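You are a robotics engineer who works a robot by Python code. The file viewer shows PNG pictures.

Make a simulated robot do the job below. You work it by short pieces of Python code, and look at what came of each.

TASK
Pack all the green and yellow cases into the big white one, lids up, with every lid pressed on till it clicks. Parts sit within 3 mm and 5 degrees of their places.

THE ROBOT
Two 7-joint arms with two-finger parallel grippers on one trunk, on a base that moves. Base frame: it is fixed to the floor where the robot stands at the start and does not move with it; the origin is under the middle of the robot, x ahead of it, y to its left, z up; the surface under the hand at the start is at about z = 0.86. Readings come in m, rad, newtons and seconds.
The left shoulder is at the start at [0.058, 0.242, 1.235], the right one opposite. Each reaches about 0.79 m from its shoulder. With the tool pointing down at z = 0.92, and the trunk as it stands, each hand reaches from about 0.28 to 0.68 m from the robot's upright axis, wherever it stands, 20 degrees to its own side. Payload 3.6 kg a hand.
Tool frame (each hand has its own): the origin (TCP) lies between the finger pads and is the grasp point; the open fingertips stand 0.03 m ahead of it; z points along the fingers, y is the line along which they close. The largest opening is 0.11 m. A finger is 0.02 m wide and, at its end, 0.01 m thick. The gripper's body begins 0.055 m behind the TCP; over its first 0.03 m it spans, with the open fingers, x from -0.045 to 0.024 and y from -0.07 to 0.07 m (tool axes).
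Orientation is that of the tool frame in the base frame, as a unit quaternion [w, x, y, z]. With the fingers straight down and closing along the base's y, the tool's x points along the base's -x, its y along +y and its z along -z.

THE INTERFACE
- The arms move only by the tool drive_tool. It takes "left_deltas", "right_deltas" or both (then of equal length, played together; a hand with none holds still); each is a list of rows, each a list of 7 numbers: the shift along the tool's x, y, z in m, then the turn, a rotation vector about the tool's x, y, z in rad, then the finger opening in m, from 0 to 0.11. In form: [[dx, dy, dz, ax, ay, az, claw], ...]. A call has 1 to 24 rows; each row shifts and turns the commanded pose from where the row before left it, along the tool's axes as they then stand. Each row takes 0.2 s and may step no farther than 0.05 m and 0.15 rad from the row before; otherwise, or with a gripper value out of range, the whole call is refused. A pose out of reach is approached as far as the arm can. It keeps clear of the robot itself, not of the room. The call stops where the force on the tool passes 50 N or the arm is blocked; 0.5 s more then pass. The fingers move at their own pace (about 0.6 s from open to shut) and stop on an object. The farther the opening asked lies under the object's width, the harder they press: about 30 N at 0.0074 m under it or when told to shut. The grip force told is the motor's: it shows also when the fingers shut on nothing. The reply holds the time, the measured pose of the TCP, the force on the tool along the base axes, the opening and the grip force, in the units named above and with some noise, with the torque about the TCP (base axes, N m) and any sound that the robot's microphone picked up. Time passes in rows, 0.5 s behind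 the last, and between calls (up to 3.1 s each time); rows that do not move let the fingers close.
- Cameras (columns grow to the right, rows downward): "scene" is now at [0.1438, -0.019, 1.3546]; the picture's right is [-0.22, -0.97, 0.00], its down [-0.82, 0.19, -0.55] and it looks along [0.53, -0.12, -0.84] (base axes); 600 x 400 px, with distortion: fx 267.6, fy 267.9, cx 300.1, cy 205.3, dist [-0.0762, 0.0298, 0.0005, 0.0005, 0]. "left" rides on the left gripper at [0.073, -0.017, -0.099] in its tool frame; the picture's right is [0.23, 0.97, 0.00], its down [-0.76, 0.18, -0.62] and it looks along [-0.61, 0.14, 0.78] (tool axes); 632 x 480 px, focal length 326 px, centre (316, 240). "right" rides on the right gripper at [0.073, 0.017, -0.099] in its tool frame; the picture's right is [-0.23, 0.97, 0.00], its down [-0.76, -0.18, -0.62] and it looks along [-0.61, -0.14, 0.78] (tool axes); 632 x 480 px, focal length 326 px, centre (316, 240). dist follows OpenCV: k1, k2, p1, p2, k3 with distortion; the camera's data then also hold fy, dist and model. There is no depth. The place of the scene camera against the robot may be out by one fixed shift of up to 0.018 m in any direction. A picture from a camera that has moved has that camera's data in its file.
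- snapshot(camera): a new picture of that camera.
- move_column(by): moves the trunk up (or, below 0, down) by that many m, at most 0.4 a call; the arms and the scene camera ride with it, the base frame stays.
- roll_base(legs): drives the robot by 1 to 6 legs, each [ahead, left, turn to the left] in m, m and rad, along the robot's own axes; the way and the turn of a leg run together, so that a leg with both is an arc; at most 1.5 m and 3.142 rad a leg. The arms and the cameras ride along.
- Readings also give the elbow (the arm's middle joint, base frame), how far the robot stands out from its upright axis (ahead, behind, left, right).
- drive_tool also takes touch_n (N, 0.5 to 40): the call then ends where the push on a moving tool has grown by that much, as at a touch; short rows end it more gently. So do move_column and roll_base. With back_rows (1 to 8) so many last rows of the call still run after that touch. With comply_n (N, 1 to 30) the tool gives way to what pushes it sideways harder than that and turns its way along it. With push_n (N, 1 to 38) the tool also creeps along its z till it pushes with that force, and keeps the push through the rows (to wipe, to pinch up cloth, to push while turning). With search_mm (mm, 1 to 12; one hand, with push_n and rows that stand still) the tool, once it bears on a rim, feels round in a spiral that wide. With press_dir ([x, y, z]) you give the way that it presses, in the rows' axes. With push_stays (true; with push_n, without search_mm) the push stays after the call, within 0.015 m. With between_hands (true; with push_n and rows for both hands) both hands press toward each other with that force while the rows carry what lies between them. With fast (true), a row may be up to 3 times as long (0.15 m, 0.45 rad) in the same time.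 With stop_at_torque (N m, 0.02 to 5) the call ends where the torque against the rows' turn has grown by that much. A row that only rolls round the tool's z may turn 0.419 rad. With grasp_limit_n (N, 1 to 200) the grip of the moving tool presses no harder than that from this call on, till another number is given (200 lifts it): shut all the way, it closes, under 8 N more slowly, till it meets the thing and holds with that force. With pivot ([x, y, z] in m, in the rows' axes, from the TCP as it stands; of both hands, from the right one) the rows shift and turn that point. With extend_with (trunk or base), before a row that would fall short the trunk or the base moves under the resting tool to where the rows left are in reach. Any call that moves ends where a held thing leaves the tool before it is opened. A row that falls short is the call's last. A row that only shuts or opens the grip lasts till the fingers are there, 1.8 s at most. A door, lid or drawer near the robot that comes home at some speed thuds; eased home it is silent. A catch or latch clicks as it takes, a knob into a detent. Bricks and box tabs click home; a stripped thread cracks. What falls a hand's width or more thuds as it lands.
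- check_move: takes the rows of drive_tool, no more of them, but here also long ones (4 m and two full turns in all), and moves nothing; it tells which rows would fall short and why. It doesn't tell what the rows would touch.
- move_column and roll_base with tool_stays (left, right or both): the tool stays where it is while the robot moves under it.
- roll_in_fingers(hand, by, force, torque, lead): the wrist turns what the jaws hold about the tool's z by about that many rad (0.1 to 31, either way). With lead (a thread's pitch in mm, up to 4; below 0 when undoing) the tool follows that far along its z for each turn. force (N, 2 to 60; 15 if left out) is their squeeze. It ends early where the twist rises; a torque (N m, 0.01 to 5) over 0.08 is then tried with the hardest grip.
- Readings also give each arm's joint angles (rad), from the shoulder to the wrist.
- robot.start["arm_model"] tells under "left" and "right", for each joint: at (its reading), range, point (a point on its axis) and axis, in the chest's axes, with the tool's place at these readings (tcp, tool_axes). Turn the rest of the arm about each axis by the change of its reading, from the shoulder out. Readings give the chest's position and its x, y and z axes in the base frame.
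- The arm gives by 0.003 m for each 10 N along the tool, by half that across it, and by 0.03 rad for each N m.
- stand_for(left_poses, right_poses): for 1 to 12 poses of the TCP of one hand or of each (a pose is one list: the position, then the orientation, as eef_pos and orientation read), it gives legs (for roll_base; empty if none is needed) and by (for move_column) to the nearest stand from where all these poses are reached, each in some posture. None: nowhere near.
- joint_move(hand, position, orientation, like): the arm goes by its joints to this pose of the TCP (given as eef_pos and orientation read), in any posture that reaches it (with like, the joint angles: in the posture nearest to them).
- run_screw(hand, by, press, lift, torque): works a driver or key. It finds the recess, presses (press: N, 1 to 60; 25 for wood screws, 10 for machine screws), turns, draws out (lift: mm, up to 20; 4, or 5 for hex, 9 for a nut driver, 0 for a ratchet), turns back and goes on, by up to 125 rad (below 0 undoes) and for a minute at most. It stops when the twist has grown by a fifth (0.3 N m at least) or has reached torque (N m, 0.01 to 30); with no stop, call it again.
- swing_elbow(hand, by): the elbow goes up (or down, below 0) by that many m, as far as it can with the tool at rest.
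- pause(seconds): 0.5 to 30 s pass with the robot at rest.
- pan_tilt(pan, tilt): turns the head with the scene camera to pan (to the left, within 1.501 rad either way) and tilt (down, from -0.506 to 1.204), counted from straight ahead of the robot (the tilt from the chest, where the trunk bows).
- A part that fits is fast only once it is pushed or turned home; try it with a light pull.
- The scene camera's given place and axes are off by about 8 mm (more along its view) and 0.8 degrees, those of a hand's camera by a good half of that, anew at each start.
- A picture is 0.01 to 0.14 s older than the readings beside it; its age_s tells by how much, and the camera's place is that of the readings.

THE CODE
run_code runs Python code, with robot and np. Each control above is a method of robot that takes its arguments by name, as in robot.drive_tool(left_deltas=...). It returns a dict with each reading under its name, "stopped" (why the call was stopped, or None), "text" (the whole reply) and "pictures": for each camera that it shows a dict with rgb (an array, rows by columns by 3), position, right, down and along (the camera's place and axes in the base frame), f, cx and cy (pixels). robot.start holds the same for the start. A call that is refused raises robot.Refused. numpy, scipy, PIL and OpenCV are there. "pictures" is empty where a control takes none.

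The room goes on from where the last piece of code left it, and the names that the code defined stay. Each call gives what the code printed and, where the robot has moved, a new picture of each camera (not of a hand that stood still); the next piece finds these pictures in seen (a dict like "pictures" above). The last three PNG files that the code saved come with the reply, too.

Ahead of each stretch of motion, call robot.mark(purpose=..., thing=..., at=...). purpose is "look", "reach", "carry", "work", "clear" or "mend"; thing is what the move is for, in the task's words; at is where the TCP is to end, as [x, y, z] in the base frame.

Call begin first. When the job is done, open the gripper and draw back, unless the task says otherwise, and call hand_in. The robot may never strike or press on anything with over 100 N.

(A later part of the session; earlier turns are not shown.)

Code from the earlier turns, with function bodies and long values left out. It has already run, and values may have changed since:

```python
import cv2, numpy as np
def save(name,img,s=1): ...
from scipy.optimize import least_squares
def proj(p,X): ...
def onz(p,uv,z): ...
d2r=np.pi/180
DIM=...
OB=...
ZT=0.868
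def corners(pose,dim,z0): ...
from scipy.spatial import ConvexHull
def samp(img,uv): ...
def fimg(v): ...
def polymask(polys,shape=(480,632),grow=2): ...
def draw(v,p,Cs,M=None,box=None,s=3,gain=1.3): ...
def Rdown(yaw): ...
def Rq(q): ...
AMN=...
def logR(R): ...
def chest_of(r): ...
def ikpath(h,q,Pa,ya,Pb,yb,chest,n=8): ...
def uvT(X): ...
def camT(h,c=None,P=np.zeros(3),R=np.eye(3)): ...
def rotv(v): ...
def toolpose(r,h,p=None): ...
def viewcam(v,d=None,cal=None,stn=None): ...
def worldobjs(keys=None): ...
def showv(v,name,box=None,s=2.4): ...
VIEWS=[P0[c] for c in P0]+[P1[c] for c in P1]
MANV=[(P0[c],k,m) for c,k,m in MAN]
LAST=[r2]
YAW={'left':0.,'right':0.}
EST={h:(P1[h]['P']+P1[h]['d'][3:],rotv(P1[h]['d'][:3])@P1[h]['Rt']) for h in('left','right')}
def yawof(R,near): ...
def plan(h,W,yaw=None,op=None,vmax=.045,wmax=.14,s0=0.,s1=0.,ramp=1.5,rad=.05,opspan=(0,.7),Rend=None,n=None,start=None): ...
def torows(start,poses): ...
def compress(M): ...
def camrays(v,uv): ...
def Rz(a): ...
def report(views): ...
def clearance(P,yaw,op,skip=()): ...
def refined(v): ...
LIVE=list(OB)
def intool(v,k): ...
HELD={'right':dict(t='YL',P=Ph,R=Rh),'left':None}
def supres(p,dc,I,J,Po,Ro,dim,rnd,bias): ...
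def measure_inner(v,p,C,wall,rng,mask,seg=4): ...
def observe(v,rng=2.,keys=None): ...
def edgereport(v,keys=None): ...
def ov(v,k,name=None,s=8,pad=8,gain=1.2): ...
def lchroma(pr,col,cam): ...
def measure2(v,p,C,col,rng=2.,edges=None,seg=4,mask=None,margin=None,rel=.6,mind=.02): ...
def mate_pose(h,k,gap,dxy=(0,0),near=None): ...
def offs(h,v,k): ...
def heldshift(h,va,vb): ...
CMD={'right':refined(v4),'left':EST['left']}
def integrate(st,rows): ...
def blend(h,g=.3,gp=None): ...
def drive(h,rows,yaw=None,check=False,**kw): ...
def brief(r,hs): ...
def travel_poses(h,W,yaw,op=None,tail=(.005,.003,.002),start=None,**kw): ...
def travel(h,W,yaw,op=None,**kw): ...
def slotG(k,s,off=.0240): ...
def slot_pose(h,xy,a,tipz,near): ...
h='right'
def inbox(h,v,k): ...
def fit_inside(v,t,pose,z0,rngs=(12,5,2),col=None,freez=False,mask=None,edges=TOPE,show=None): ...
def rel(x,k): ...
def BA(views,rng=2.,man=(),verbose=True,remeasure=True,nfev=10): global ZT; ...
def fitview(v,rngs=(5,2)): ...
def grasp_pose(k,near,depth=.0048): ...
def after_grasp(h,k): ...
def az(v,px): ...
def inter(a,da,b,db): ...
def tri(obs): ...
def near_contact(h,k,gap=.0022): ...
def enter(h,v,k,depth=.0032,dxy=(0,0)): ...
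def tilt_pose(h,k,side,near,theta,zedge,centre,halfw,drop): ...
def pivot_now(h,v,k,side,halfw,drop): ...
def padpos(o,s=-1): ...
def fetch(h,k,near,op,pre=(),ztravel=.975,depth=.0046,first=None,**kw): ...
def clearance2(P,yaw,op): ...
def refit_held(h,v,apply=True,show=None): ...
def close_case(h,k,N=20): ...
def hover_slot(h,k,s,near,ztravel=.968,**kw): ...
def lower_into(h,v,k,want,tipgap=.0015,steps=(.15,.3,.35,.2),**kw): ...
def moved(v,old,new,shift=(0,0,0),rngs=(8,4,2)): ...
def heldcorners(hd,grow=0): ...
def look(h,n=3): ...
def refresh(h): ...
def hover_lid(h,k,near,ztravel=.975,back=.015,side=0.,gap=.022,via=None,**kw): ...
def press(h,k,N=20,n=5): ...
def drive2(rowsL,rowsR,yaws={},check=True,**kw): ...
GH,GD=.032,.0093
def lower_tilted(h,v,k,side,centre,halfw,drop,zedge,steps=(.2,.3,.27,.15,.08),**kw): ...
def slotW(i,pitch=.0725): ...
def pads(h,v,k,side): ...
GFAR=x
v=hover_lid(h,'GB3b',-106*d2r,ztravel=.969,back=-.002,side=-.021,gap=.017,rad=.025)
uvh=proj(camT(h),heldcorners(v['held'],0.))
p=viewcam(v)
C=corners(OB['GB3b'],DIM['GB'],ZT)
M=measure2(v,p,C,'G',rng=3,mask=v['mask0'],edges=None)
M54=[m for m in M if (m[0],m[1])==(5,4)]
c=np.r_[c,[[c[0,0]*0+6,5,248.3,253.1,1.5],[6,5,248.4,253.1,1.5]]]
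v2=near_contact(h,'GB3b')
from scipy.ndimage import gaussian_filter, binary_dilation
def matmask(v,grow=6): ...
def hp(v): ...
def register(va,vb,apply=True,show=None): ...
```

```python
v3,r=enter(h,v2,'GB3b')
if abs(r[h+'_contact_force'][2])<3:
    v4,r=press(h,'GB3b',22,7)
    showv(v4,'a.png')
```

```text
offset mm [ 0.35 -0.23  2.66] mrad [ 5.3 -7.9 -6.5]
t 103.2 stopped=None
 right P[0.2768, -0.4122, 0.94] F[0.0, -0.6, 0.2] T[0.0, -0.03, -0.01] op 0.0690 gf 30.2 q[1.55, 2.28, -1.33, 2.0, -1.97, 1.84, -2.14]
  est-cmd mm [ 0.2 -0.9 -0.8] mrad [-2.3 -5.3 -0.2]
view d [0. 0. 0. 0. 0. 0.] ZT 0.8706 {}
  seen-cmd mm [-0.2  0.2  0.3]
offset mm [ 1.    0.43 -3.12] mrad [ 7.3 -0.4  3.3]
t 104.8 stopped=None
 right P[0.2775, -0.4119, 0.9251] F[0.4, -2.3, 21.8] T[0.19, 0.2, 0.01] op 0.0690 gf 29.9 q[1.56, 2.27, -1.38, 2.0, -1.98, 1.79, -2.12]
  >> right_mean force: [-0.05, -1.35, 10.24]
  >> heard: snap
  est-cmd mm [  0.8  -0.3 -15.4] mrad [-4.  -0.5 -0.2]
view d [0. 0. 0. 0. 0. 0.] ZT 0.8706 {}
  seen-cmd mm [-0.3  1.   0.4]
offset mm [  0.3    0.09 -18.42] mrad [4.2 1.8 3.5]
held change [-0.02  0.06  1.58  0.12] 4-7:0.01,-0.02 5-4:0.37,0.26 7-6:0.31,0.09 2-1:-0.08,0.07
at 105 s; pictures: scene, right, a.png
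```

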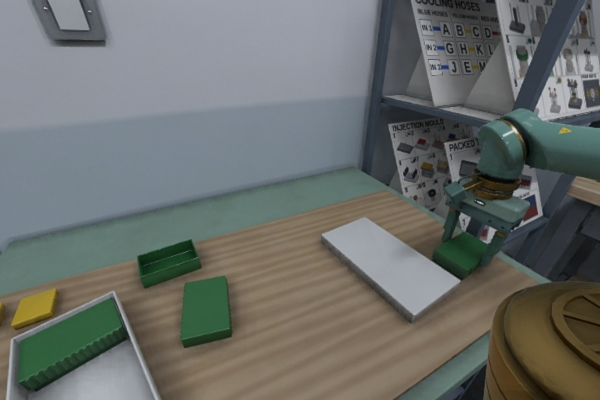

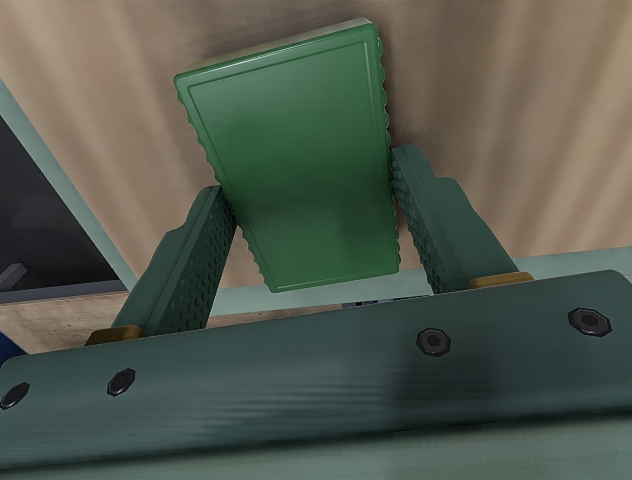

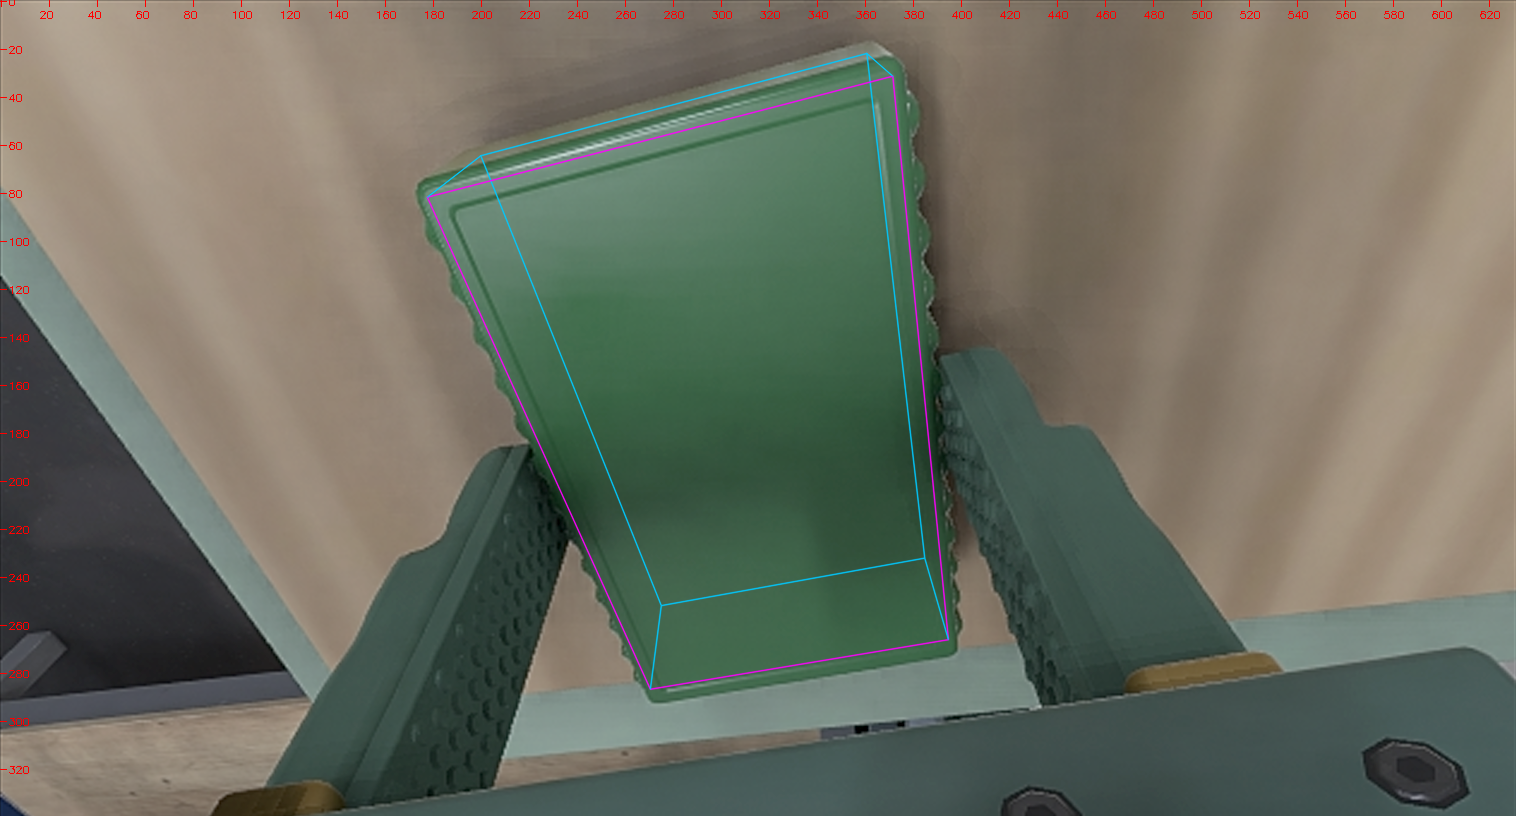

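```python
VIEWS[:]=[u for u in VIEWS if u['obs'] or u['cam']=='scene']
LIVE.remove('GB3b'); HELD[h]['fixed']=True; print(GH,GD,GFAR if 'GFAR' in globals() else None)
CEN=.0757; TH=13*d2r
Pt,Rt,yaw=tilt_pose(h,'WB',-1,-96*d2r,TH,DIM['WB'][2]+.006,CEN,GH,GD); print(Pt,yaw/d2r)
Pe,_,_=tilt_pose(h,'WB',-1,-96*d2r,TH,.0025,CEN,GH,GD)
P=CMD[h][0]; zt=.995
poses,yaw=travel_poses(h,[[P[0],P[1],zt],[.45,-.17,zt],[Pt[0],Pt[1],zt],Pt],yaw,Rend=Rt,s0=.06,s1=.03,rad=.05,tail=(.003,.002),vmax=.048)
rows=torows(CMD[h],poses); print(len(rows)); print(np.round([p[0] for p in poses],3))
print(robot.check_move(right_deltas=rows)['text'])
```

```text
0.032 0.0093 [0.6243603  0.13912152 1.47254987 0.88400726]
[0.48937289 0.15281976 0.97492277] -95.47560795595327
18
[[ 0.277 -0.411  0.932]
 [ 0.28  -0.406  0.972]
 [ 0.303 -0.375  0.995]
 [ 0.331 -0.336  0.995]
 [ 0.359 -0.297  0.995]
 [ 0.387 -0.258  0.995]
 [ 0.415 -0.219  0.995]
 [ 0.44  -0.178  0.995]
 [ 0.454 -0.132  0.995]
 [ 0.46  -0.085  0.995]
 [ 0.466 -0.037  0.995]
 [ 0.472  0.011  0.995]
 [ 0.478  0.058  0.995]
 [ 0.484  0.106  0.995]
 [ 0.489  0.146  0.99 ]
 [ 0.489  0.153  0.98 ]
 [ 0.489  0.153  0.977]
 [ 0.489  0.153  0.975]]
every row is in reach
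at 105 s; pictures: scene
```

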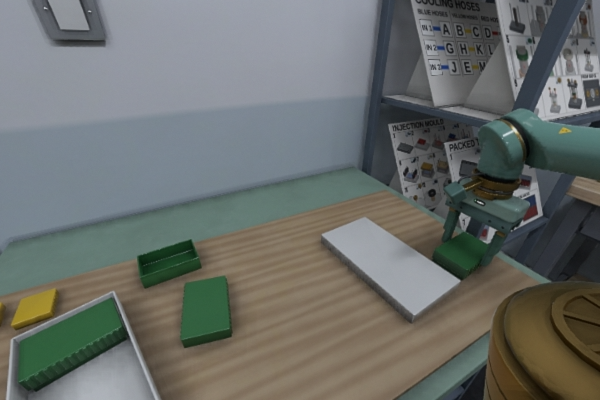

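```python
robot.mark(purpose='carry',thing='green case',at=Pe.tolist())
r=drive(h,rows,yaw); v=look(h); fitview(v,(6,3,2)); edgereport(v,['WB']); refit_held(h,v,False); pivot_now(h,v,'WB',-1,GH,GD); showv(v,'a.png')
```

```text
t 108.8 stopped=None
 right P[0.4896, 0.1526, 0.975] F[-0.2, -0.4, -1.2] T[0.0, -0.02, 0.0] op 0.0690 gf 29.9 q[1.76, 0.32, -1.24, 1.83, -2.22, 2.39, -0.8]
  est-cmd mm [ 0.2 -0.2  0.1] mrad [-2.3 -2.7  1.8]
view d [-0.3 -0.4  0.5  1.4  0.5 -0.1] ZT 0.8706 {'WB': 5, 'GL1': 1}
  seen-cmd mm [ 0.9 -0.3 -0.3]
WB 6-5:0.01,0.03(w4.0) 5-1:-0.16,0.06(w3.9) 8-9:-0.04,0.17(w0.7) 7-6:0.06,-0.04(w4.5) 1-0:0.00,0.01(w4.8)
held change [-0.17  0.18 -3.31  0.22] 6-2:-0.33,-0.35 2-1:0.27,0.07 5-4:0.50,0.04 7-6:1.21,1.12 4-7:0.02,0.05
edge: across -0.16, centre would be 74.41, height 43.50; yaw -5.2 pitch 1.3 mrad
at 109 s; pictures: scene, right, a.png
```

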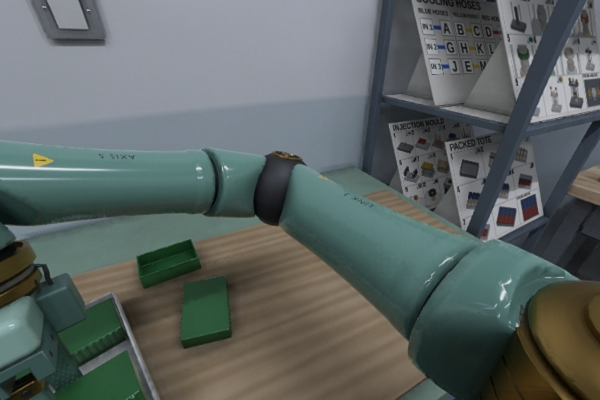

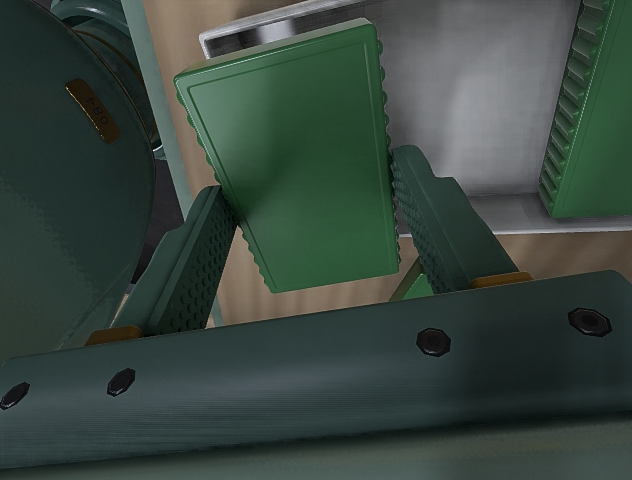

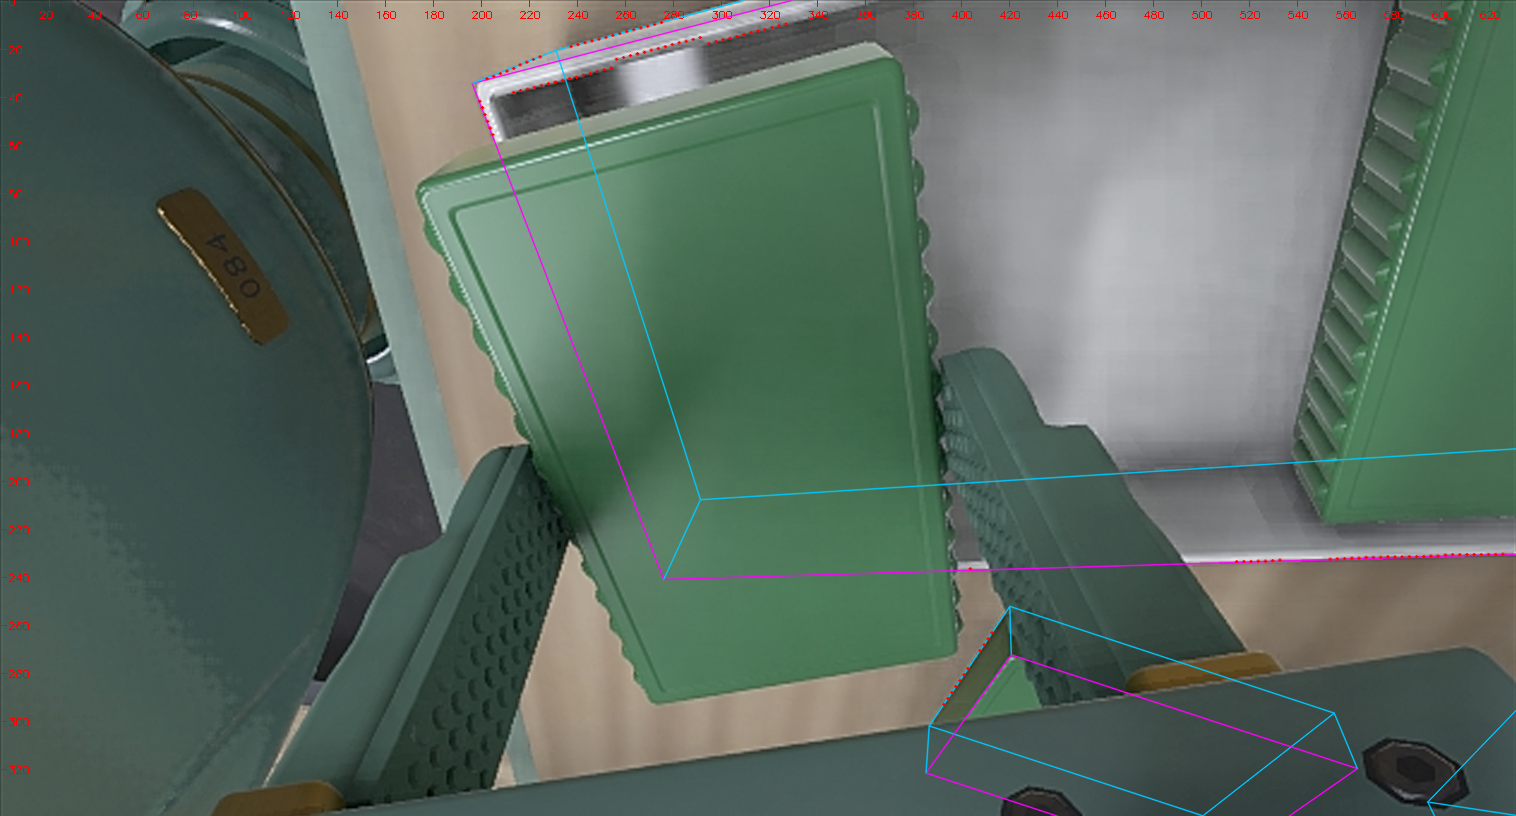

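```python
blend(h,.3,1.); r=lower_tilted(h,v,'WB',-1,CEN,GH,GD,.0028,grasp_limit_n=8)
v=look(h); fitview(v,(4,2)); edgereport(v,['WB']); refit_held(h,v,False); pivot_now(h,v,'WB',-1,GH,GD); showv(v,'a.png')
```

```text
edge: across -0.16, centre would be 74.41, height 43.50; yaw -5.2 pitch 1.3 mrad
t 110.3 stopped=None
 right P[0.4865, 0.154, 0.9346] F[-0.3, 0.2, -0.2] T[0.04, -0.02, -0.02] op 0.0696 gf 10.2 q[1.66, 0.33, -1.26, 1.86, -2.29, 2.34, -0.78]
  est-cmd mm [-2.5  1.2  0.7] mrad [-0.2 -2.7  0.3]
view d [-0.7 -0.1  0.1  0.9 -0.7 -0.2] ZT 0.8706 {'WB': 5}
  seen-cmd mm [-0.1 -0.   0.6]
WB 6-5:0.04,-0.01(w4.3) 5-1:0.06,0.06(w4.5) 8-9:0.92,0.83(w4.8) 7-6:0.07,-0.18(w4.1) 1-0:-0.04,0.06(w5.2)
held change [-0.14  0.17 -1.78 -0.52] 6-2:-0.26,-0.31 2-1:0.21,0.10 5-4:0.34,0.10 7-6:1.39,1.96 4-7:0.37,0.08
edge: across 0.19, centre would be 76.60, height 3.59; yaw -4.5 pitch 1.7 mrad
at 110 s; pictures: scene, right, a.png
```

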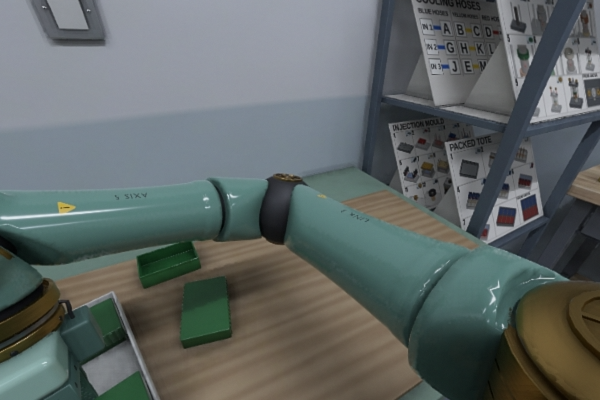

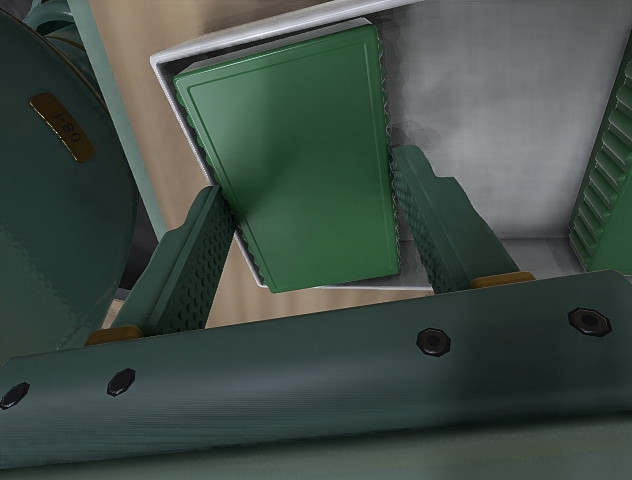

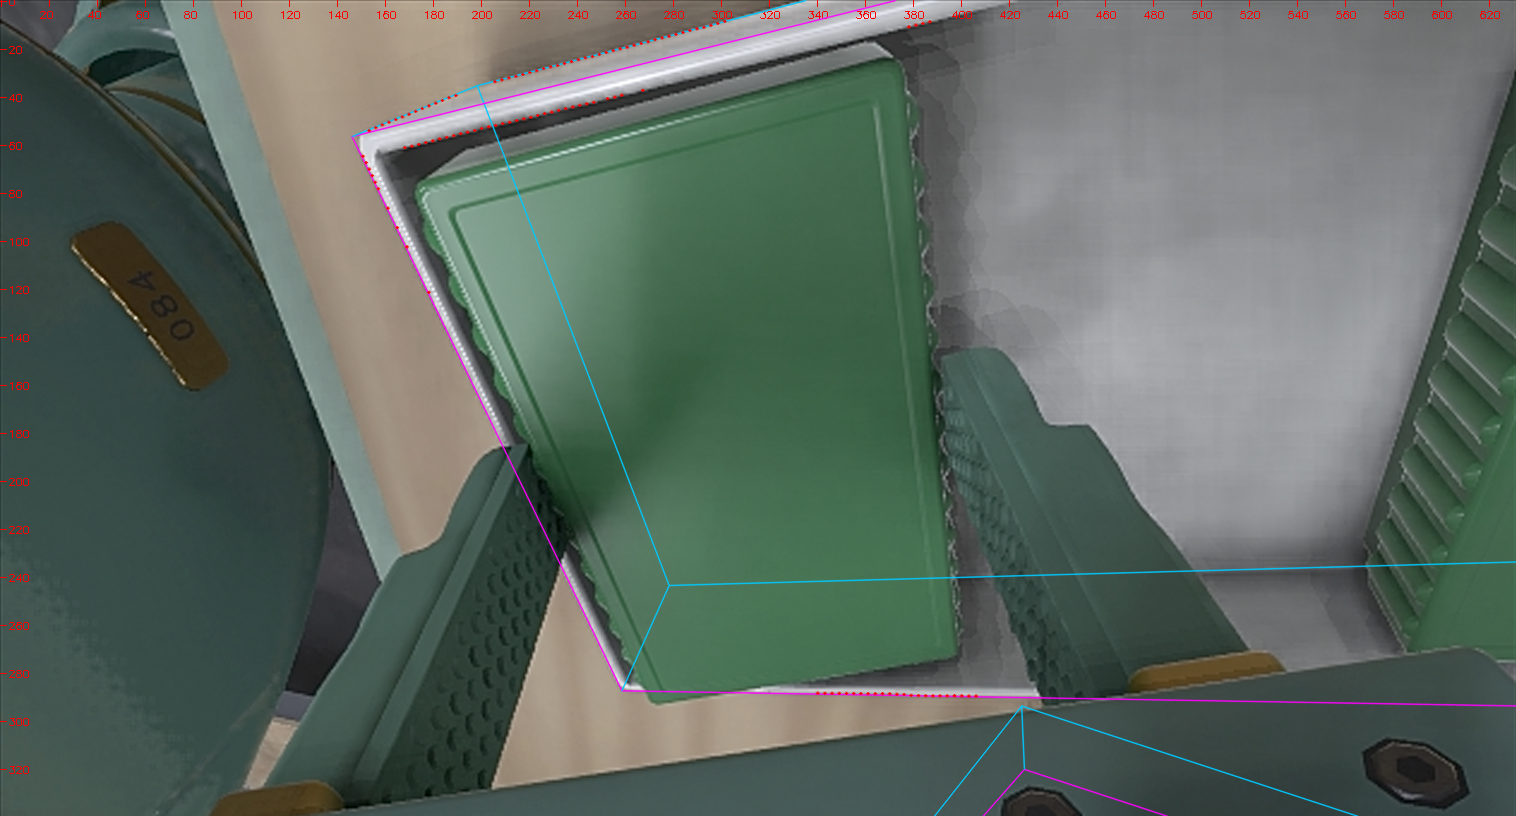

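```python
robot.mark(purpose='clear',thing='green case',at=CMD[h][0].tolist())
r=drive(h,[[0,0,0,0,0,0,.078]]); HELD[h]=None
v=look(h); fitview(v,(4,2)); edgereport(v,['WB'])
x,res=fit_inside(v,'GL',slotW(-1,.0735),ZT+.0126,rngs=(8,4,2),freez=True,show='b.png'); print(rel(x,'WB'),round((x[3]-ZT)*1000,1),res); GNEAR=x
x,res=fit_inside(v,'GL',slotW(-1,.0735),ZT+.0126,rngs=(8,4,2)); print(rel(x,'WB'),round((x[3]-ZT)*1000,1),res)
```

```text
t 110.8 stopped=None
 right P[0.4875, 0.1516, 0.9337] F[0.4, -0.8, 0.1] T[-0.01, -0.03, -0.02] op 0.0777 gf 0.1 q[1.66, 0.33, -1.26, 1.87, -2.29, 2.34, -0.78]
  >> right_mean force: [0.06, -0.58, 0.08]
  est-cmd mm [-0.8 -1.5 -0.4] mrad [-0.1 -1.9  0.2]
view d [-0.2  0.1  0.6  0.5  0.7  0.2] ZT 0.8706 {'WB': 5}
  seen-cmd mm [-0.1  0.1  0.4]
WB 6-5:0.13,-0.06(w5.3) 5-1:-0.03,0.03(w4.6) 8-9:0.98,0.95(w5.5) 7-6:0.03,-0.09(w4.5) 1-0:-0.00,0.09(w5.2)
(array([-73.4,   0.4]), np.float64(0.4)) 13.3 [ 0.24 -0.02  0.19  0.39 -0.07  0.05  0.12 -0.17]
(array([-73.4,   0.4]), np.float64(0.4)) 13.2 [ 0.26 -0.01  0.25  0.42 -0.05  0.07  0.21 -0.09]
at 111 s; pictures: scene, right, b.png
```

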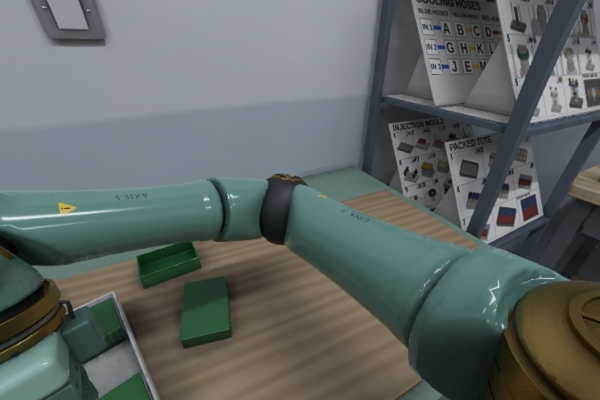

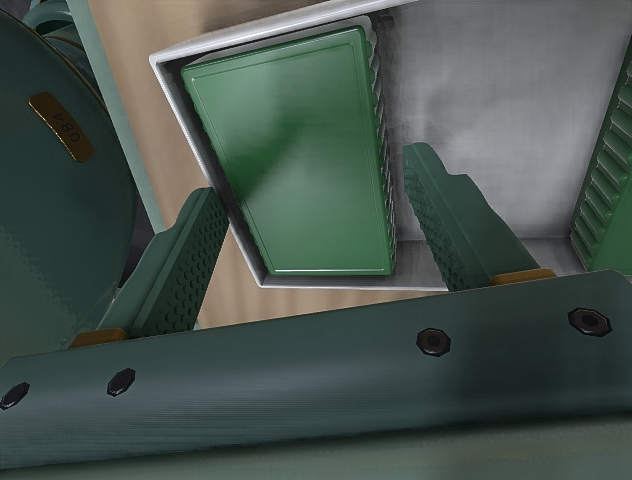

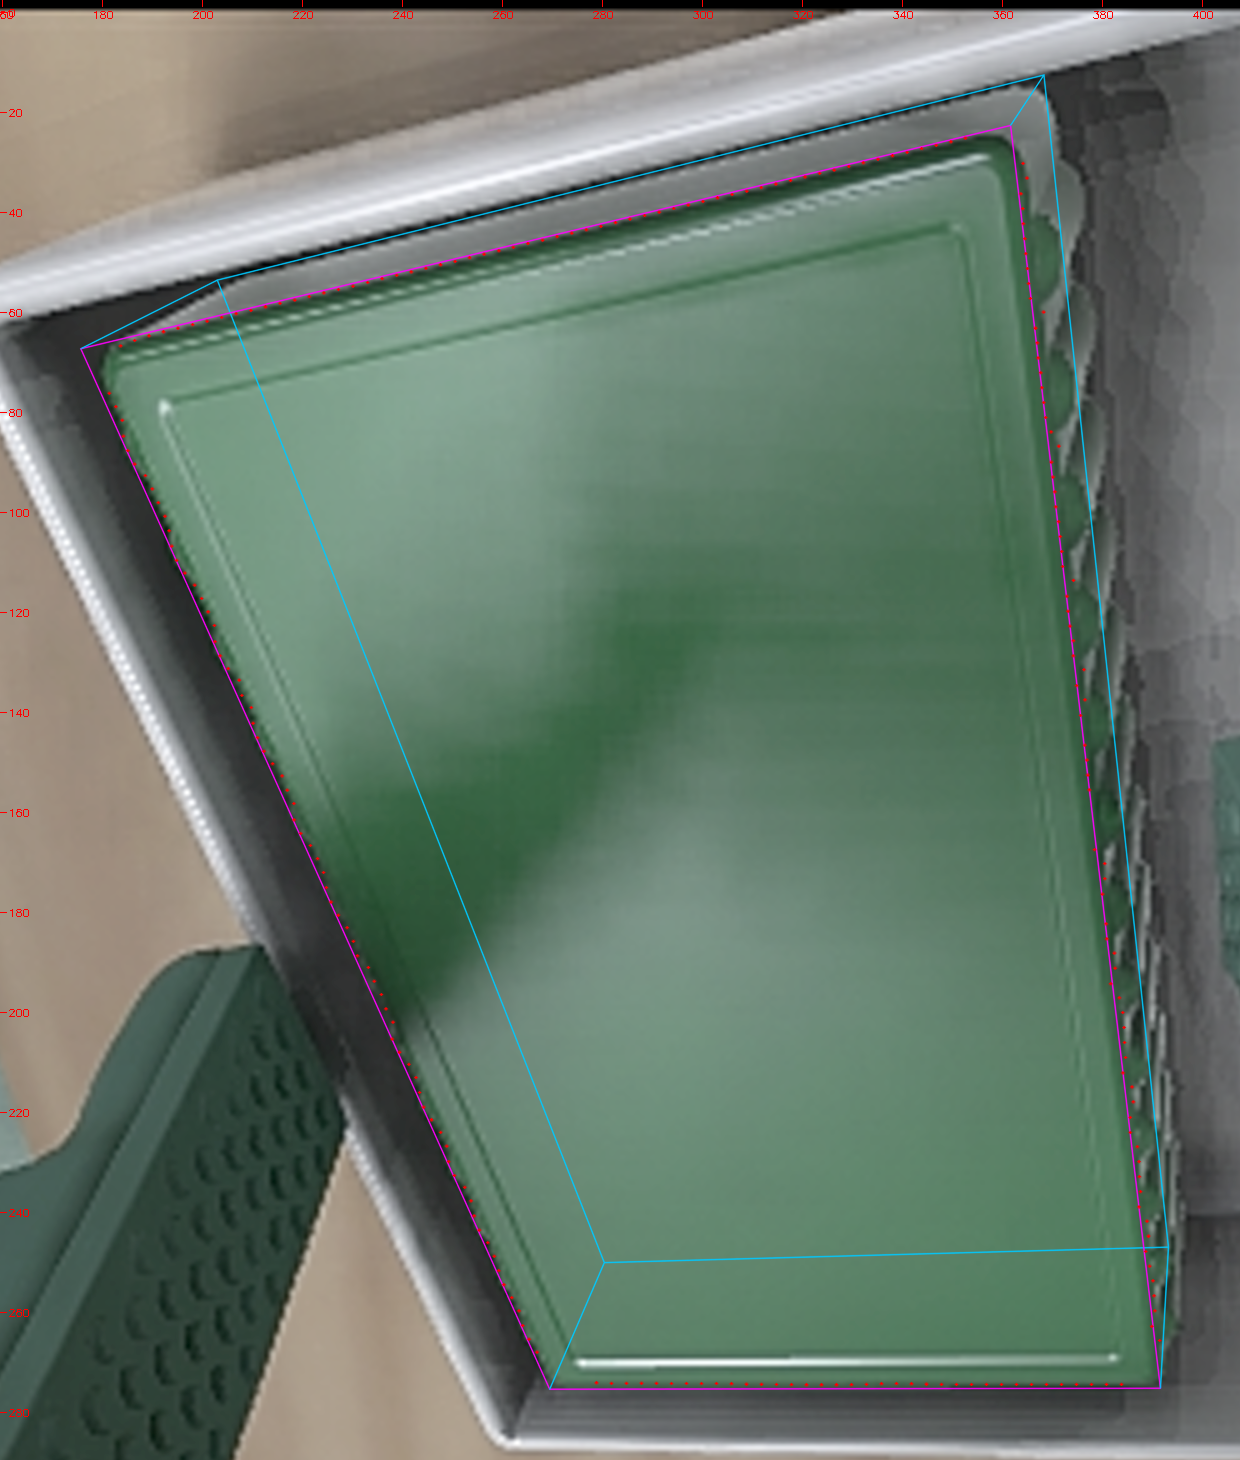

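```python
r0=LAST[0]; print(r0['text'])
for g in('left','right'): print(g,np.round(AMN[g]['rg'],2).tolist())
BASE=np.array([0.0664,0.1944,0.]); PS0=0.003
def chest_at(psi,dxy=(0,0),dz=0):
    cp,cR=chest_of(r0); Q=Rz(psi-PS0)[0]; return BASE+Q@(cp-BASE)+[dxy[0],dxy[1],dz],Q@cR
def twohand(k,z,half=.0723):
    x,y,a=OB[k]; n=np.array([-np.sin(a),np.cos(a)]); c=np.array([x,y])
    return (np.r_[c+n*half,z],a+1.5*np.pi),(np.r_[c-n*half,z],a-1.5*np.pi)
TL=[('YL6',OB['YL6'][:2],78),('YB2',OB['YB2'][:2],129),('GB1',OB['GB1'][:2],163),('YL5',OB['YL5'][:2],163),('YB3',OB['YB3'][:2],211),('GB1',OB['GB1'][:2],163),('GL1',OB['GL1'][:2],148),('GB1',OB['GB1'][:2],73),('WB',OB['WB'][:2],84)]
for psi in(-30,-36,-42):
    ch=chest_at(psi*d2r); print('psi',psi)
    q=np.array(r0['left_joint angles']); P0_=BASE+Rz(psi*d2r)[0]@(np.array(r0['left_eef_pos'])-BASE); y0=YAW['left']+psi*d2r
    for n_,xy,y in TL+[('WL',twohand('WL',.905)[0][0][:2],twohand('WL',.905)[0][1]/d2r),('WBl',twohand('WB',.905)[0][0][:2],twohand('WB',.905)[0][1]/d2r)]:
        P1=np.r_[xy,.915]; q,e,el,w=ikpath('left',q,P0_,y0,P1,y*d2r,ch,n=12); print('  L',n_,round(y),np.round(q,2),round(e,4),np.round(el,2)); P0_,y0=P1,y*d2r
    q=np.array([1.75, 2.26, -1.4, 2.09, -2.15, 2.03, -0.56]); P0_=BASE+Rz(psi*d2r)[0]@(np.array([0.2823, -0.3874, 0.9316])-BASE); y0=(-196+psi)*d2r
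    for n_ in('WL','WB'):
        P1,y=twohand(n_,.905)[1]; q,e,el,w=ikpath('right',q,P0_,y0,P1,y,ch,n=12); print('  R',n_,round(y/d2r),np.round(q,2),round(e,4),np.round(el,2)); P0_,y0=P1,y
```

```text
t: 110.8
left_eef_pos: [0.3994, 0.6305, 1.0398]
left_orientation: [0.002, 0.865, -0.502, 0.0]
left_contact_force: [0.2, 0.0, -0.6]
left_mean force: [0.06, 0.09, 0.0]
left_wrist_torque: [-0.01, 0.01, -0.01]
left_opening: 0.0578
left_finger_force: 0.0
left_joint angles: [2.18, 1.662, -1.344, 2.168, -2.534, 2.857, -1.756]
left_elbow: [0.1772, 0.7462, 1.089]
right_eef_pos: [0.4875, 0.1516, 0.9337]
right_orientation: [-0.082, 0.735, 0.669, -0.075]
right_contact_force: [0.4, -0.8, 0.1]
right_mean force: [0.06, -0.58, 0.08]
right_wrist_torque: [-0.01, -0.03, -0.02]
right_opening: 0.0777
right_finger_force: 0.1
right_joint angles: [1.662, 0.33, -1.26, 1.866, -2.286, 2.342, -0.78]
right_elbow: [0.4812, -0.1299, 1.0414]
right joints allow a turn about the tool's z of: [4.189, -2.443]
trunk travel left (down, up): [-0.199, 0.564]
robot x, y, heading: [0.0665, 0.1944, 0.003]
stands out: [0.514, 0.321, 0.62, 0.379]
chest position: [0.1603, 0.191, 1.0852]
chest axes: [[0.9674, 0.0, -0.2533], [0.0, 1.0, -0.0002], [0.2533, 0.0002, 0.9674]]
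head pan, tilt: [-0.85, 0.552]
left [[-1.15, 2.97], [-0.4, 2.57], [-2.57, 2.57], [0.03, 2.51], [-2.86, 2.86], [-2.86, 2.86], [-3.0, 3.0]]
right [[-1.15, 2.97], [-0.4, 2.57], [-2.57, 2.57], [0.03, 2.51], [-2.86, 2.86], [-2.86, 2.86], [-3.0, 3.0]]
psi -30
  L YL6 78 [ 1.9   0.95 -1.61  1.32 -2.18  1.96 -1.52] 0.0 [0.58 0.44 1.09]
  L YB2 129 [ 1.79  1.45 -1.44  2.28 -2.18  2.02 -0.21] 0.0 [0.49 0.58 1.08]
  L GB1 163 [ 1.81  0.31 -1.45  1.09 -2.33  2.05  0.32] 0.0 [0.58 0.25 1.08]
  L YL5 163 [ 1.81  0.83 -1.47  1.39 -2.28  2.04  0.1 ] 0.0 [0.59 0.41 1.08]
  L YB3 211 [ 1.65  1.27 -1.28  1.98 -2.29  2.11  1.05] 0.0 [0.53 0.53 1.07]
  L GB1 163 [ 1.82  0.31 -1.47  1.09 -2.3   2.03  0.33] 0.0 [0.58 0.25 1.08]
  L GL1 148 [ 1.78  0.38 -1.44  1.68 -2.31  2.09  0.55] 0.0 [0.59 0.27 1.07]
  L GB1 73 [ 1.92  0.31 -1.67  1.1  -2.06  1.88 -1.16] 0.0 [0.58 0.25 1.11]
  L WB 84 [ 1.91  0.91 -1.58  2.17 -2.13  1.94 -0.52] 0.0002 [0.58 0.43 1.1 ]
  L WL 254 [ 1.96 -0.35 -1.7   0.93 -1.91  1.77  2.58] 0.0327 [0.46 0.09 1.09]
  L WBl 265 [ 2.16  1.15 -1.85  2.29 -2.03  1.81  2.55] 0.0 [0.55 0.51 1.12]
  R WL -286 [ 1.85  1.01 -1.56  1.69 -2.19  1.95  1.37] 0.0 [ 0.08 -0.38  1.09]
  R WB -275 [ 1.82 -0.23 -1.51  1.23 -2.26  1.99  1.93] 0.0 [ 0.35 -0.14  1.08]
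psi -36
  L YL6 78 [ 1.92  1.14 -1.63  1.43 -2.18  1.96 -1.5 ] 0.0 [0.58 0.45 1.09]
  L YB2 129 [ 1.89  1.66 -1.53  2.34 -2.18  2.02 -0.24] 0.0002 [0.48 0.57 1.08]
  L GB1 163 [ 1.85  0.52 -1.53  1.28 -2.23  2.    0.44] 0.0 [0.6  0.26 1.09]
  L YL5 163 [ 1.88  1.03 -1.56  1.51 -2.2   1.98  0.16] 0.0 [0.6  0.42 1.09]
  L YB3 211 [ 1.79  1.47 -1.45  2.05 -2.21  2.02  1.08] 0.0002 [0.53 0.53 1.08]
  L GB1 163 [ 1.87  0.52 -1.56  1.28 -2.19  1.97  0.45] 0.0 [0.6  0.26 1.09]
  L GL1 148 [ 1.84  0.56 -1.52  1.81 -2.2   2.    0.67] 0.0 [0.61 0.27 1.09]
  L GB1 73 [ 1.97  0.51 -1.74  1.28 -2.    1.83 -1.06] 0.0 [0.6  0.26 1.12]
  L WB 84 [ 2.01  1.09 -1.69  2.27 -2.08  1.88 -0.47] 0.0 [0.59 0.43 1.11]
  L WL 254 [ 1.74 -0.31 -1.33  0.93 -2.55  2.16  2.38] 0.0001 [0.46 0.05 1.06]
  L WBl 265 [ 1.41  1.33 -1.02  2.37 -2.29  2.17  2.37] 0.0 [0.55 0.5  1.05]
  R WL -286 [ 1.84  0.81 -1.54  1.57 -2.2   1.96  1.33] 0.0 [ 0.08 -0.38  1.08]
  R WB -275 [ 1.93 -0.35 -1.65  1.1  -1.99  1.8   1.95] 0.0146 [ 0.32 -0.13  1.08]
psi -42
  L YL6 78 [ 1.97  1.34 -1.67  1.52 -2.18  1.97 -1.51] 0.0 [0.58 0.45 1.09]
  L YB2 129 [ 2.02  1.87 -1.63  2.39 -2.23  2.1  -0.34] 0.0 [0.47 0.56 1.07]
  L GB1 163 [ 1.94  0.71 -1.67  1.43 -2.09  1.89  0.55] 0.0 [0.62 0.26 1.11]
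  L YL5 163 [ 2.03  1.22 -1.75  1.61 -2.12  1.92  0.2 ] 0.0 [0.6  0.42 1.1 ]
  L YB3 211 [ 2.05  1.67 -1.7   2.11 -2.23  2.05  1.03] 0.0002 [0.52 0.53 1.08]
  L GB1 163 [ 1.98  0.71 -1.73  1.43 -2.04  1.85  0.56] 0.0 [0.62 0.26 1.11]
  L GL1 148 [ 1.98  0.73 -1.68  1.93 -2.05  1.85  0.79] 0.0 [0.62 0.27 1.11]
  L GB1 73 [ 2.07  0.69 -1.88  1.43 -1.9   1.74 -0.97] 0.0 [0.62 0.26 1.13]
  L WB 84 [ 2.21  1.27 -1.89  2.36 -2.04  1.84 -0.45] 0.0 [0.59 0.43 1.12]
  L WL 254 [ 1.84 -0.1  -1.5   1.15 -2.26  2.01  2.6 ] 0.0 [0.5  0.05 1.09]
  L WBl 265 [ 1.75  1.57 -1.39  2.44 -2.16  2.01  2.43] 0.0 [0.54 0.51 1.08]
  R WL -286 [ 1.84  0.62 -1.54  1.43 -2.21  1.96  1.28] 0.0 [ 0.08 -0.36  1.08]
  R WB -275 [ 1.91 -0.35 -1.62  1.14 -1.99  1.74  2.01] 0.0612 [ 0.29 -0.15  1.07]
at 111 s; pictures: none, as the robot has not moved
```

```python
def virt(P,R,psi):
    Q=Rz(-(psi-PS0))[0]; return BASE+Q@(np.array(P)-BASE),Q@R
def lidposes(c,a,zc,lean,half=.0625):
    "tool poses whose inner fingertip corners touch the lid's long sides at height zc"
    n=np.array([-np.sin(a),np.cos(a),0]); out={}
    for g,s in(('left',1),('right',-1)):
        R=Rdown(a+s*1.5*np.pi)@rotv(np.array([0,-lean,0])); X=np.r_[c,zc]+n*s*half
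        out[g]=(X-R@[-.0098,0,.03],R)
    return out
o=lidposes(OB['WL'][:2],OB['WL'][2],ZT+.012,15*d2r); print({g:(np.round(o[g][0],3),np.round(o[g][1][:,2],2),np.round(o[g][1][:,0],2)) for g in o})
def seg(Pa,Ra,Pb,Rb,n,ya=None,yb=None):
    if ya is None: return [(Pa+(Pb-Pa)*i/n,Ra@rotv(logR(Ra.T@Rb)*i/n),.1) for i in range(1,n+1)]
    ta=logR(Rdown(ya).T@Ra); tb=logR(Rdown(yb).T@Rb)
    return [(Pa+(Pb-Pa)*i/n,Rdown(ya+(yb-ya)*i/n)@rotv(ta+(tb-ta)*i/n),.1) for i in range(1,n+1)]
cur={g:toolpose(r0,g) for g in('left','right')}
for psi in(-32,-36,-40):
  for lean in(0,15):
    ps=psi*d2r; A=lidposes(OB['WL'][:2],OB['WL'][2],ZT+.012,lean*d2r); B=lidposes(OB['WB'][:2],OB['WB'][2],ZT+.03,lean*d2r); rows={}
    for g,s in(('left',1),('right',-1)):
        Pa,Ra=virt(*A[g],ps); Pb,Rb=virt(*B[g],ps); ya=OB['WL'][2]+s*1.5*np.pi-ps; up=np.array([0,0,.07])
        po=seg(*cur[g],Pa+up,Ra,8,YAW[g],ya)+seg(Pa+up,Ra,Pa,Ra,1)+seg(Pa,Ra,Pa+up,Ra,1)+seg(Pa+up,Ra,Pb+up,Rb,6)+seg(Pb+up,Rb,Pb,Rb,1)
        rows[g]=torows(cur[g],po)
    try: print(psi,lean,robot.check_move(left_deltas=rows['left'],right_deltas=rows['right'])['text'])
    except robot.Refused as e: print(psi,lean,'refused',e)
```

```text
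{'left': (array([ 0.413, -0.223,  0.909]), array([-0.07, -0.25, -0.97]), array([ 0.27,  0.93, -0.26])), 'right': (array([ 0.369, -0.376,  0.909]), array([ 0.07,  0.25, -0.97]), array([-0.27, -0.93, -0.26]))}
-32 0 left hand would fall short: row 8, 9, 10 (row 8: joint 2 at its end (1 is at the shoulder); short by 0.01 m and 0.035 rad; another posture of the arm reaches the last pose; with extend_with the robot looks for a place from which the rows are in reach)
-32 15 every row is in reach
-36 0 right hand would fall short: row 16 (row 16: joint 2 at its end (1 is at the shoulder); short by 0.005 m and 0.0 rad; another posture of the arm reaches the last pose; with extend_with the robot looks for a place from which the rows are in reach)
-36 15 every row is in reach
-40 0 right hand would fall short: row 16, 17 (row 16: joint 2 at its end (1 is at the shoulder); short by 0.037 m and 0.017 rad; no clear posture reaches the last pose from here; it does with the base 0.071 m ahead and 0.071 to the left; it does with the tool turned by [0.157, -0.209, 0.0] rad about the base axes; with extend_with the robot looks for a place from which the rows are in reach)
-40 15 every row is in reach
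at 111 s; pictures: scene
```

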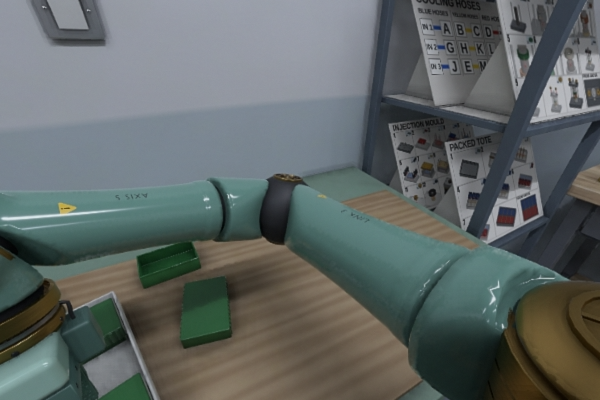

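```python
PSI=-36*d2r; LEAN=15*d2r
A=lidposes(OB['WL'][:2],OB['WL'][2],ZT+.012,LEAN); nW=np.array([-np.sin(OB['WL'][2]),np.cos(OB['WL'][2]),0])
Pk,Rk=virt(A['right'][0]+[0,0,.075]-nW*.012,A['right'][1],PSI); yk=OB['WL'][2]-1.5*np.pi-(PSI-PS0); print(Pk,yk/d2r)
blend(h,.3,.7); P=CMD[h][0]
poses,yaw=plan(h,[[P[0],P[1],1.0],[Pk[0],Pk[1],1.0],Pk],yk,.10,Rend=Rk,s0=.035,s1=0.,rad=.04,wmax=.143,ramp=1.2,opspan=(.2,.8),start=CMD[h])
rows=torows(CMD[h],poses); print(len(rows)); print(np.round([np.r_[p[0],yawof(p[1],-3)/d2r,np.linalg.norm(w[3:6])] for p,w in zip(poses,rows)],3))
print(robot.check_move(right_deltas=rows)['text'])
```

```text
[ 0.65144132 -0.09900939  0.98406305] -249.9196084766729
21
[[ 4.88000e-01  1.53000e-01  9.48000e-01 -9.54240e+01  1.00000e-03]
 [ 4.90000e-01  1.50000e-01  9.79000e-01 -1.00727e+02  9.30000e-02]
 [ 4.95000e-01  1.41000e-01  9.93000e-01 -1.08817e+02  1.42000e-01]
 [ 5.04000e-01  1.28000e-01  9.99000e-01 -1.16922e+02  1.42000e-01]
 [ 5.13000e-01  1.14000e-01  1.00000e+00 -1.25040e+02  1.42000e-01]
 [ 5.22000e-01  1.00000e-01  1.00000e+00 -1.33170e+02  1.42000e-01]
 [ 5.32000e-01  8.50000e-02  1.00000e+00 -1.41310e+02  1.42000e-01]
 [ 5.41000e-01  7.10000e-02  1.00000e+00 -1.49457e+02  1.42000e-01]
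 [ 5.50000e-01  5.70000e-02  1.00000e+00 -1.57611e+02  1.42000e-01]
 [ 5.59000e-01  4.30000e-02  1.00000e+00 -1.65772e+02  1.42000e-01]
 [ 5.69000e-01  2.80000e-02  1.00000e+00 -1.73939e+02  1.42000e-01]
 [ 5.78000e-01  1.40000e-02  1.00000e+00 -1.82114e+02  1.42000e-01]
 [ 5.87000e-01  0.00000e+00  1.00000e+00 -1.90301e+02  1.42000e-01]
 [ 5.96000e-01 -1.40000e-02  1.00000e+00 -1.98501e+02  1.42000e-01]
 [ 6.06000e-01 -2.80000e-02  1.00000e+00 -2.06720e+02  1.42000e-01]
 [ 6.15000e-01 -4.30000e-02  1.00000e+00 -2.14962e+02  1.42000e-01]
 [ 6.24000e-01 -5.70000e-02  1.00000e+00 -2.23233e+02  1.42000e-01]
 [ 6.33000e-01 -7.10000e-02  1.00000e+00 -2.31535e+02  1.42000e-01]
 [ 6.43000e-01 -8.50000e-02  9.98000e-01 -2.39873e+02  1.42000e-01]
 [ 6.51000e-01 -9.80000e-02  9.92000e-01 -2.47299e+02  1.26000e-01]
 [ 6.51000e-01 -9.90000e-02  9.84000e-01 -2.49920e+02  4.40000e-02]]
every row is in reach
at 111 s; pictures: scene
```

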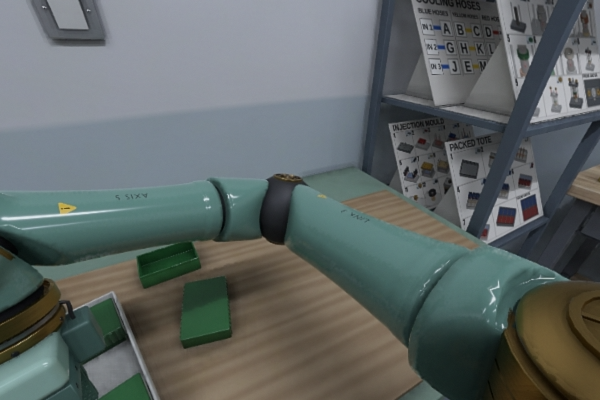

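```python
robot.mark(purpose='clear',thing='green case',at=Pk.tolist())
r=drive(h,rows,yaw)
v=look(h); fitview(v,(6,3,2)); edgereport(v); showv(v,'a.png'); print(r['text'])
```

```text
t 115.5 stopped=None
 right P[0.6505, -0.0992, 0.984] F[0.3, -0.6, -0.6] T[0.01, -0.01, 0.0] op 0.1005 gf 0.1 q[1.75, 0.79, -1.15, 1.35, -2.33, 2.37, 0.94]
  est-cmd mm [-0.9 -0.2 -0.1] mrad [ 0.8  4.8 -4.4]
view d [-0.4 -1.   1.1  0.4 -1.5 -0.4] ZT 0.8706 {'WB': 2, 'GB1': 7, 'GL1': 5, 'YL5': 3}
  seen-cmd mm [-0.3 -2.  -0.8]
WB 3-2:-1.78,-1.86(w2.7) 0-3:-0.02,0.04(w4.7)
GB1 9-10:-0.48,-0.26(w3.3) 6-2:0.35,-0.28(w1.6) 2-1:-0.04,-0.06(w5.3) 1-5:-0.08,-0.22(w3.6) 5-4:0.06,0.02(w1.8) 7-6:-0.10,-0.14(w4.2) 4-7:0.19,0.01(w2.6)
GL1 4-0:-0.14,-0.13(w3.5) 6-5:0.06,-0.01(w3.2) 5-4:0.46,0.37(w4.7) 0-3:-0.04,0.08(w4.2) 3-2:0.13,0.32(w1.8)
YL5 3-2:0.01,0.02(w4.1) 5-4:-0.22,-0.10(w3.3) 6-5:-0.15,-0.11(w3.2)
t: 115.5
left_eef_pos: [0.3993, 0.6303, 1.0401]
left_orientation: [0.002, 0.865, -0.502, 0.0]
left_contact_force: [-0.2, -0.7, 0.5]
left_wrist_torque: [0.01, -0.01, -0.03]
left_opening: 0.0578
left_finger_force: 0.0
left_joint angles: [2.183, 1.662, -1.349, 2.168, -2.529, 2.852, -1.751]
left_elbow: [0.1772, 0.7462, 1.089]
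right_eef_pos: [0.6505, -0.0992, 0.984]
right_orientation: [-0.074, 0.811, -0.57, -0.109]
right_contact_force: [0.3, -0.6, -0.6]
right_wrist_torque: [0.01, -0.01, 0.0]
right_opening: 0.1005
right_finger_force: 0.1
right_joint angles: [1.747, 0.794, -1.15, 1.346, -2.328, 2.367, 0.937]
right_elbow: [0.4144, -0.2543, 1.076]
right joints allow a turn about the tool's z of: [2.269, -4.014]
trunk travel left (down, up): [-0.199, 0.564]
robot x, y, heading: [0.0665, 0.1944, 0.003]
stands out: [0.653, 0.321, 0.619, 0.519]
chest position: [0.1593, 0.1905, 1.0864]
chest axes: [[0.9676, 0.0, -0.2524], [0.0, 1.0, 0.0], [0.2524, 0.0, 0.9676]]
head pan, tilt: [-0.85, 0.552]
at 115 s; pictures: scene, right, a.png
```

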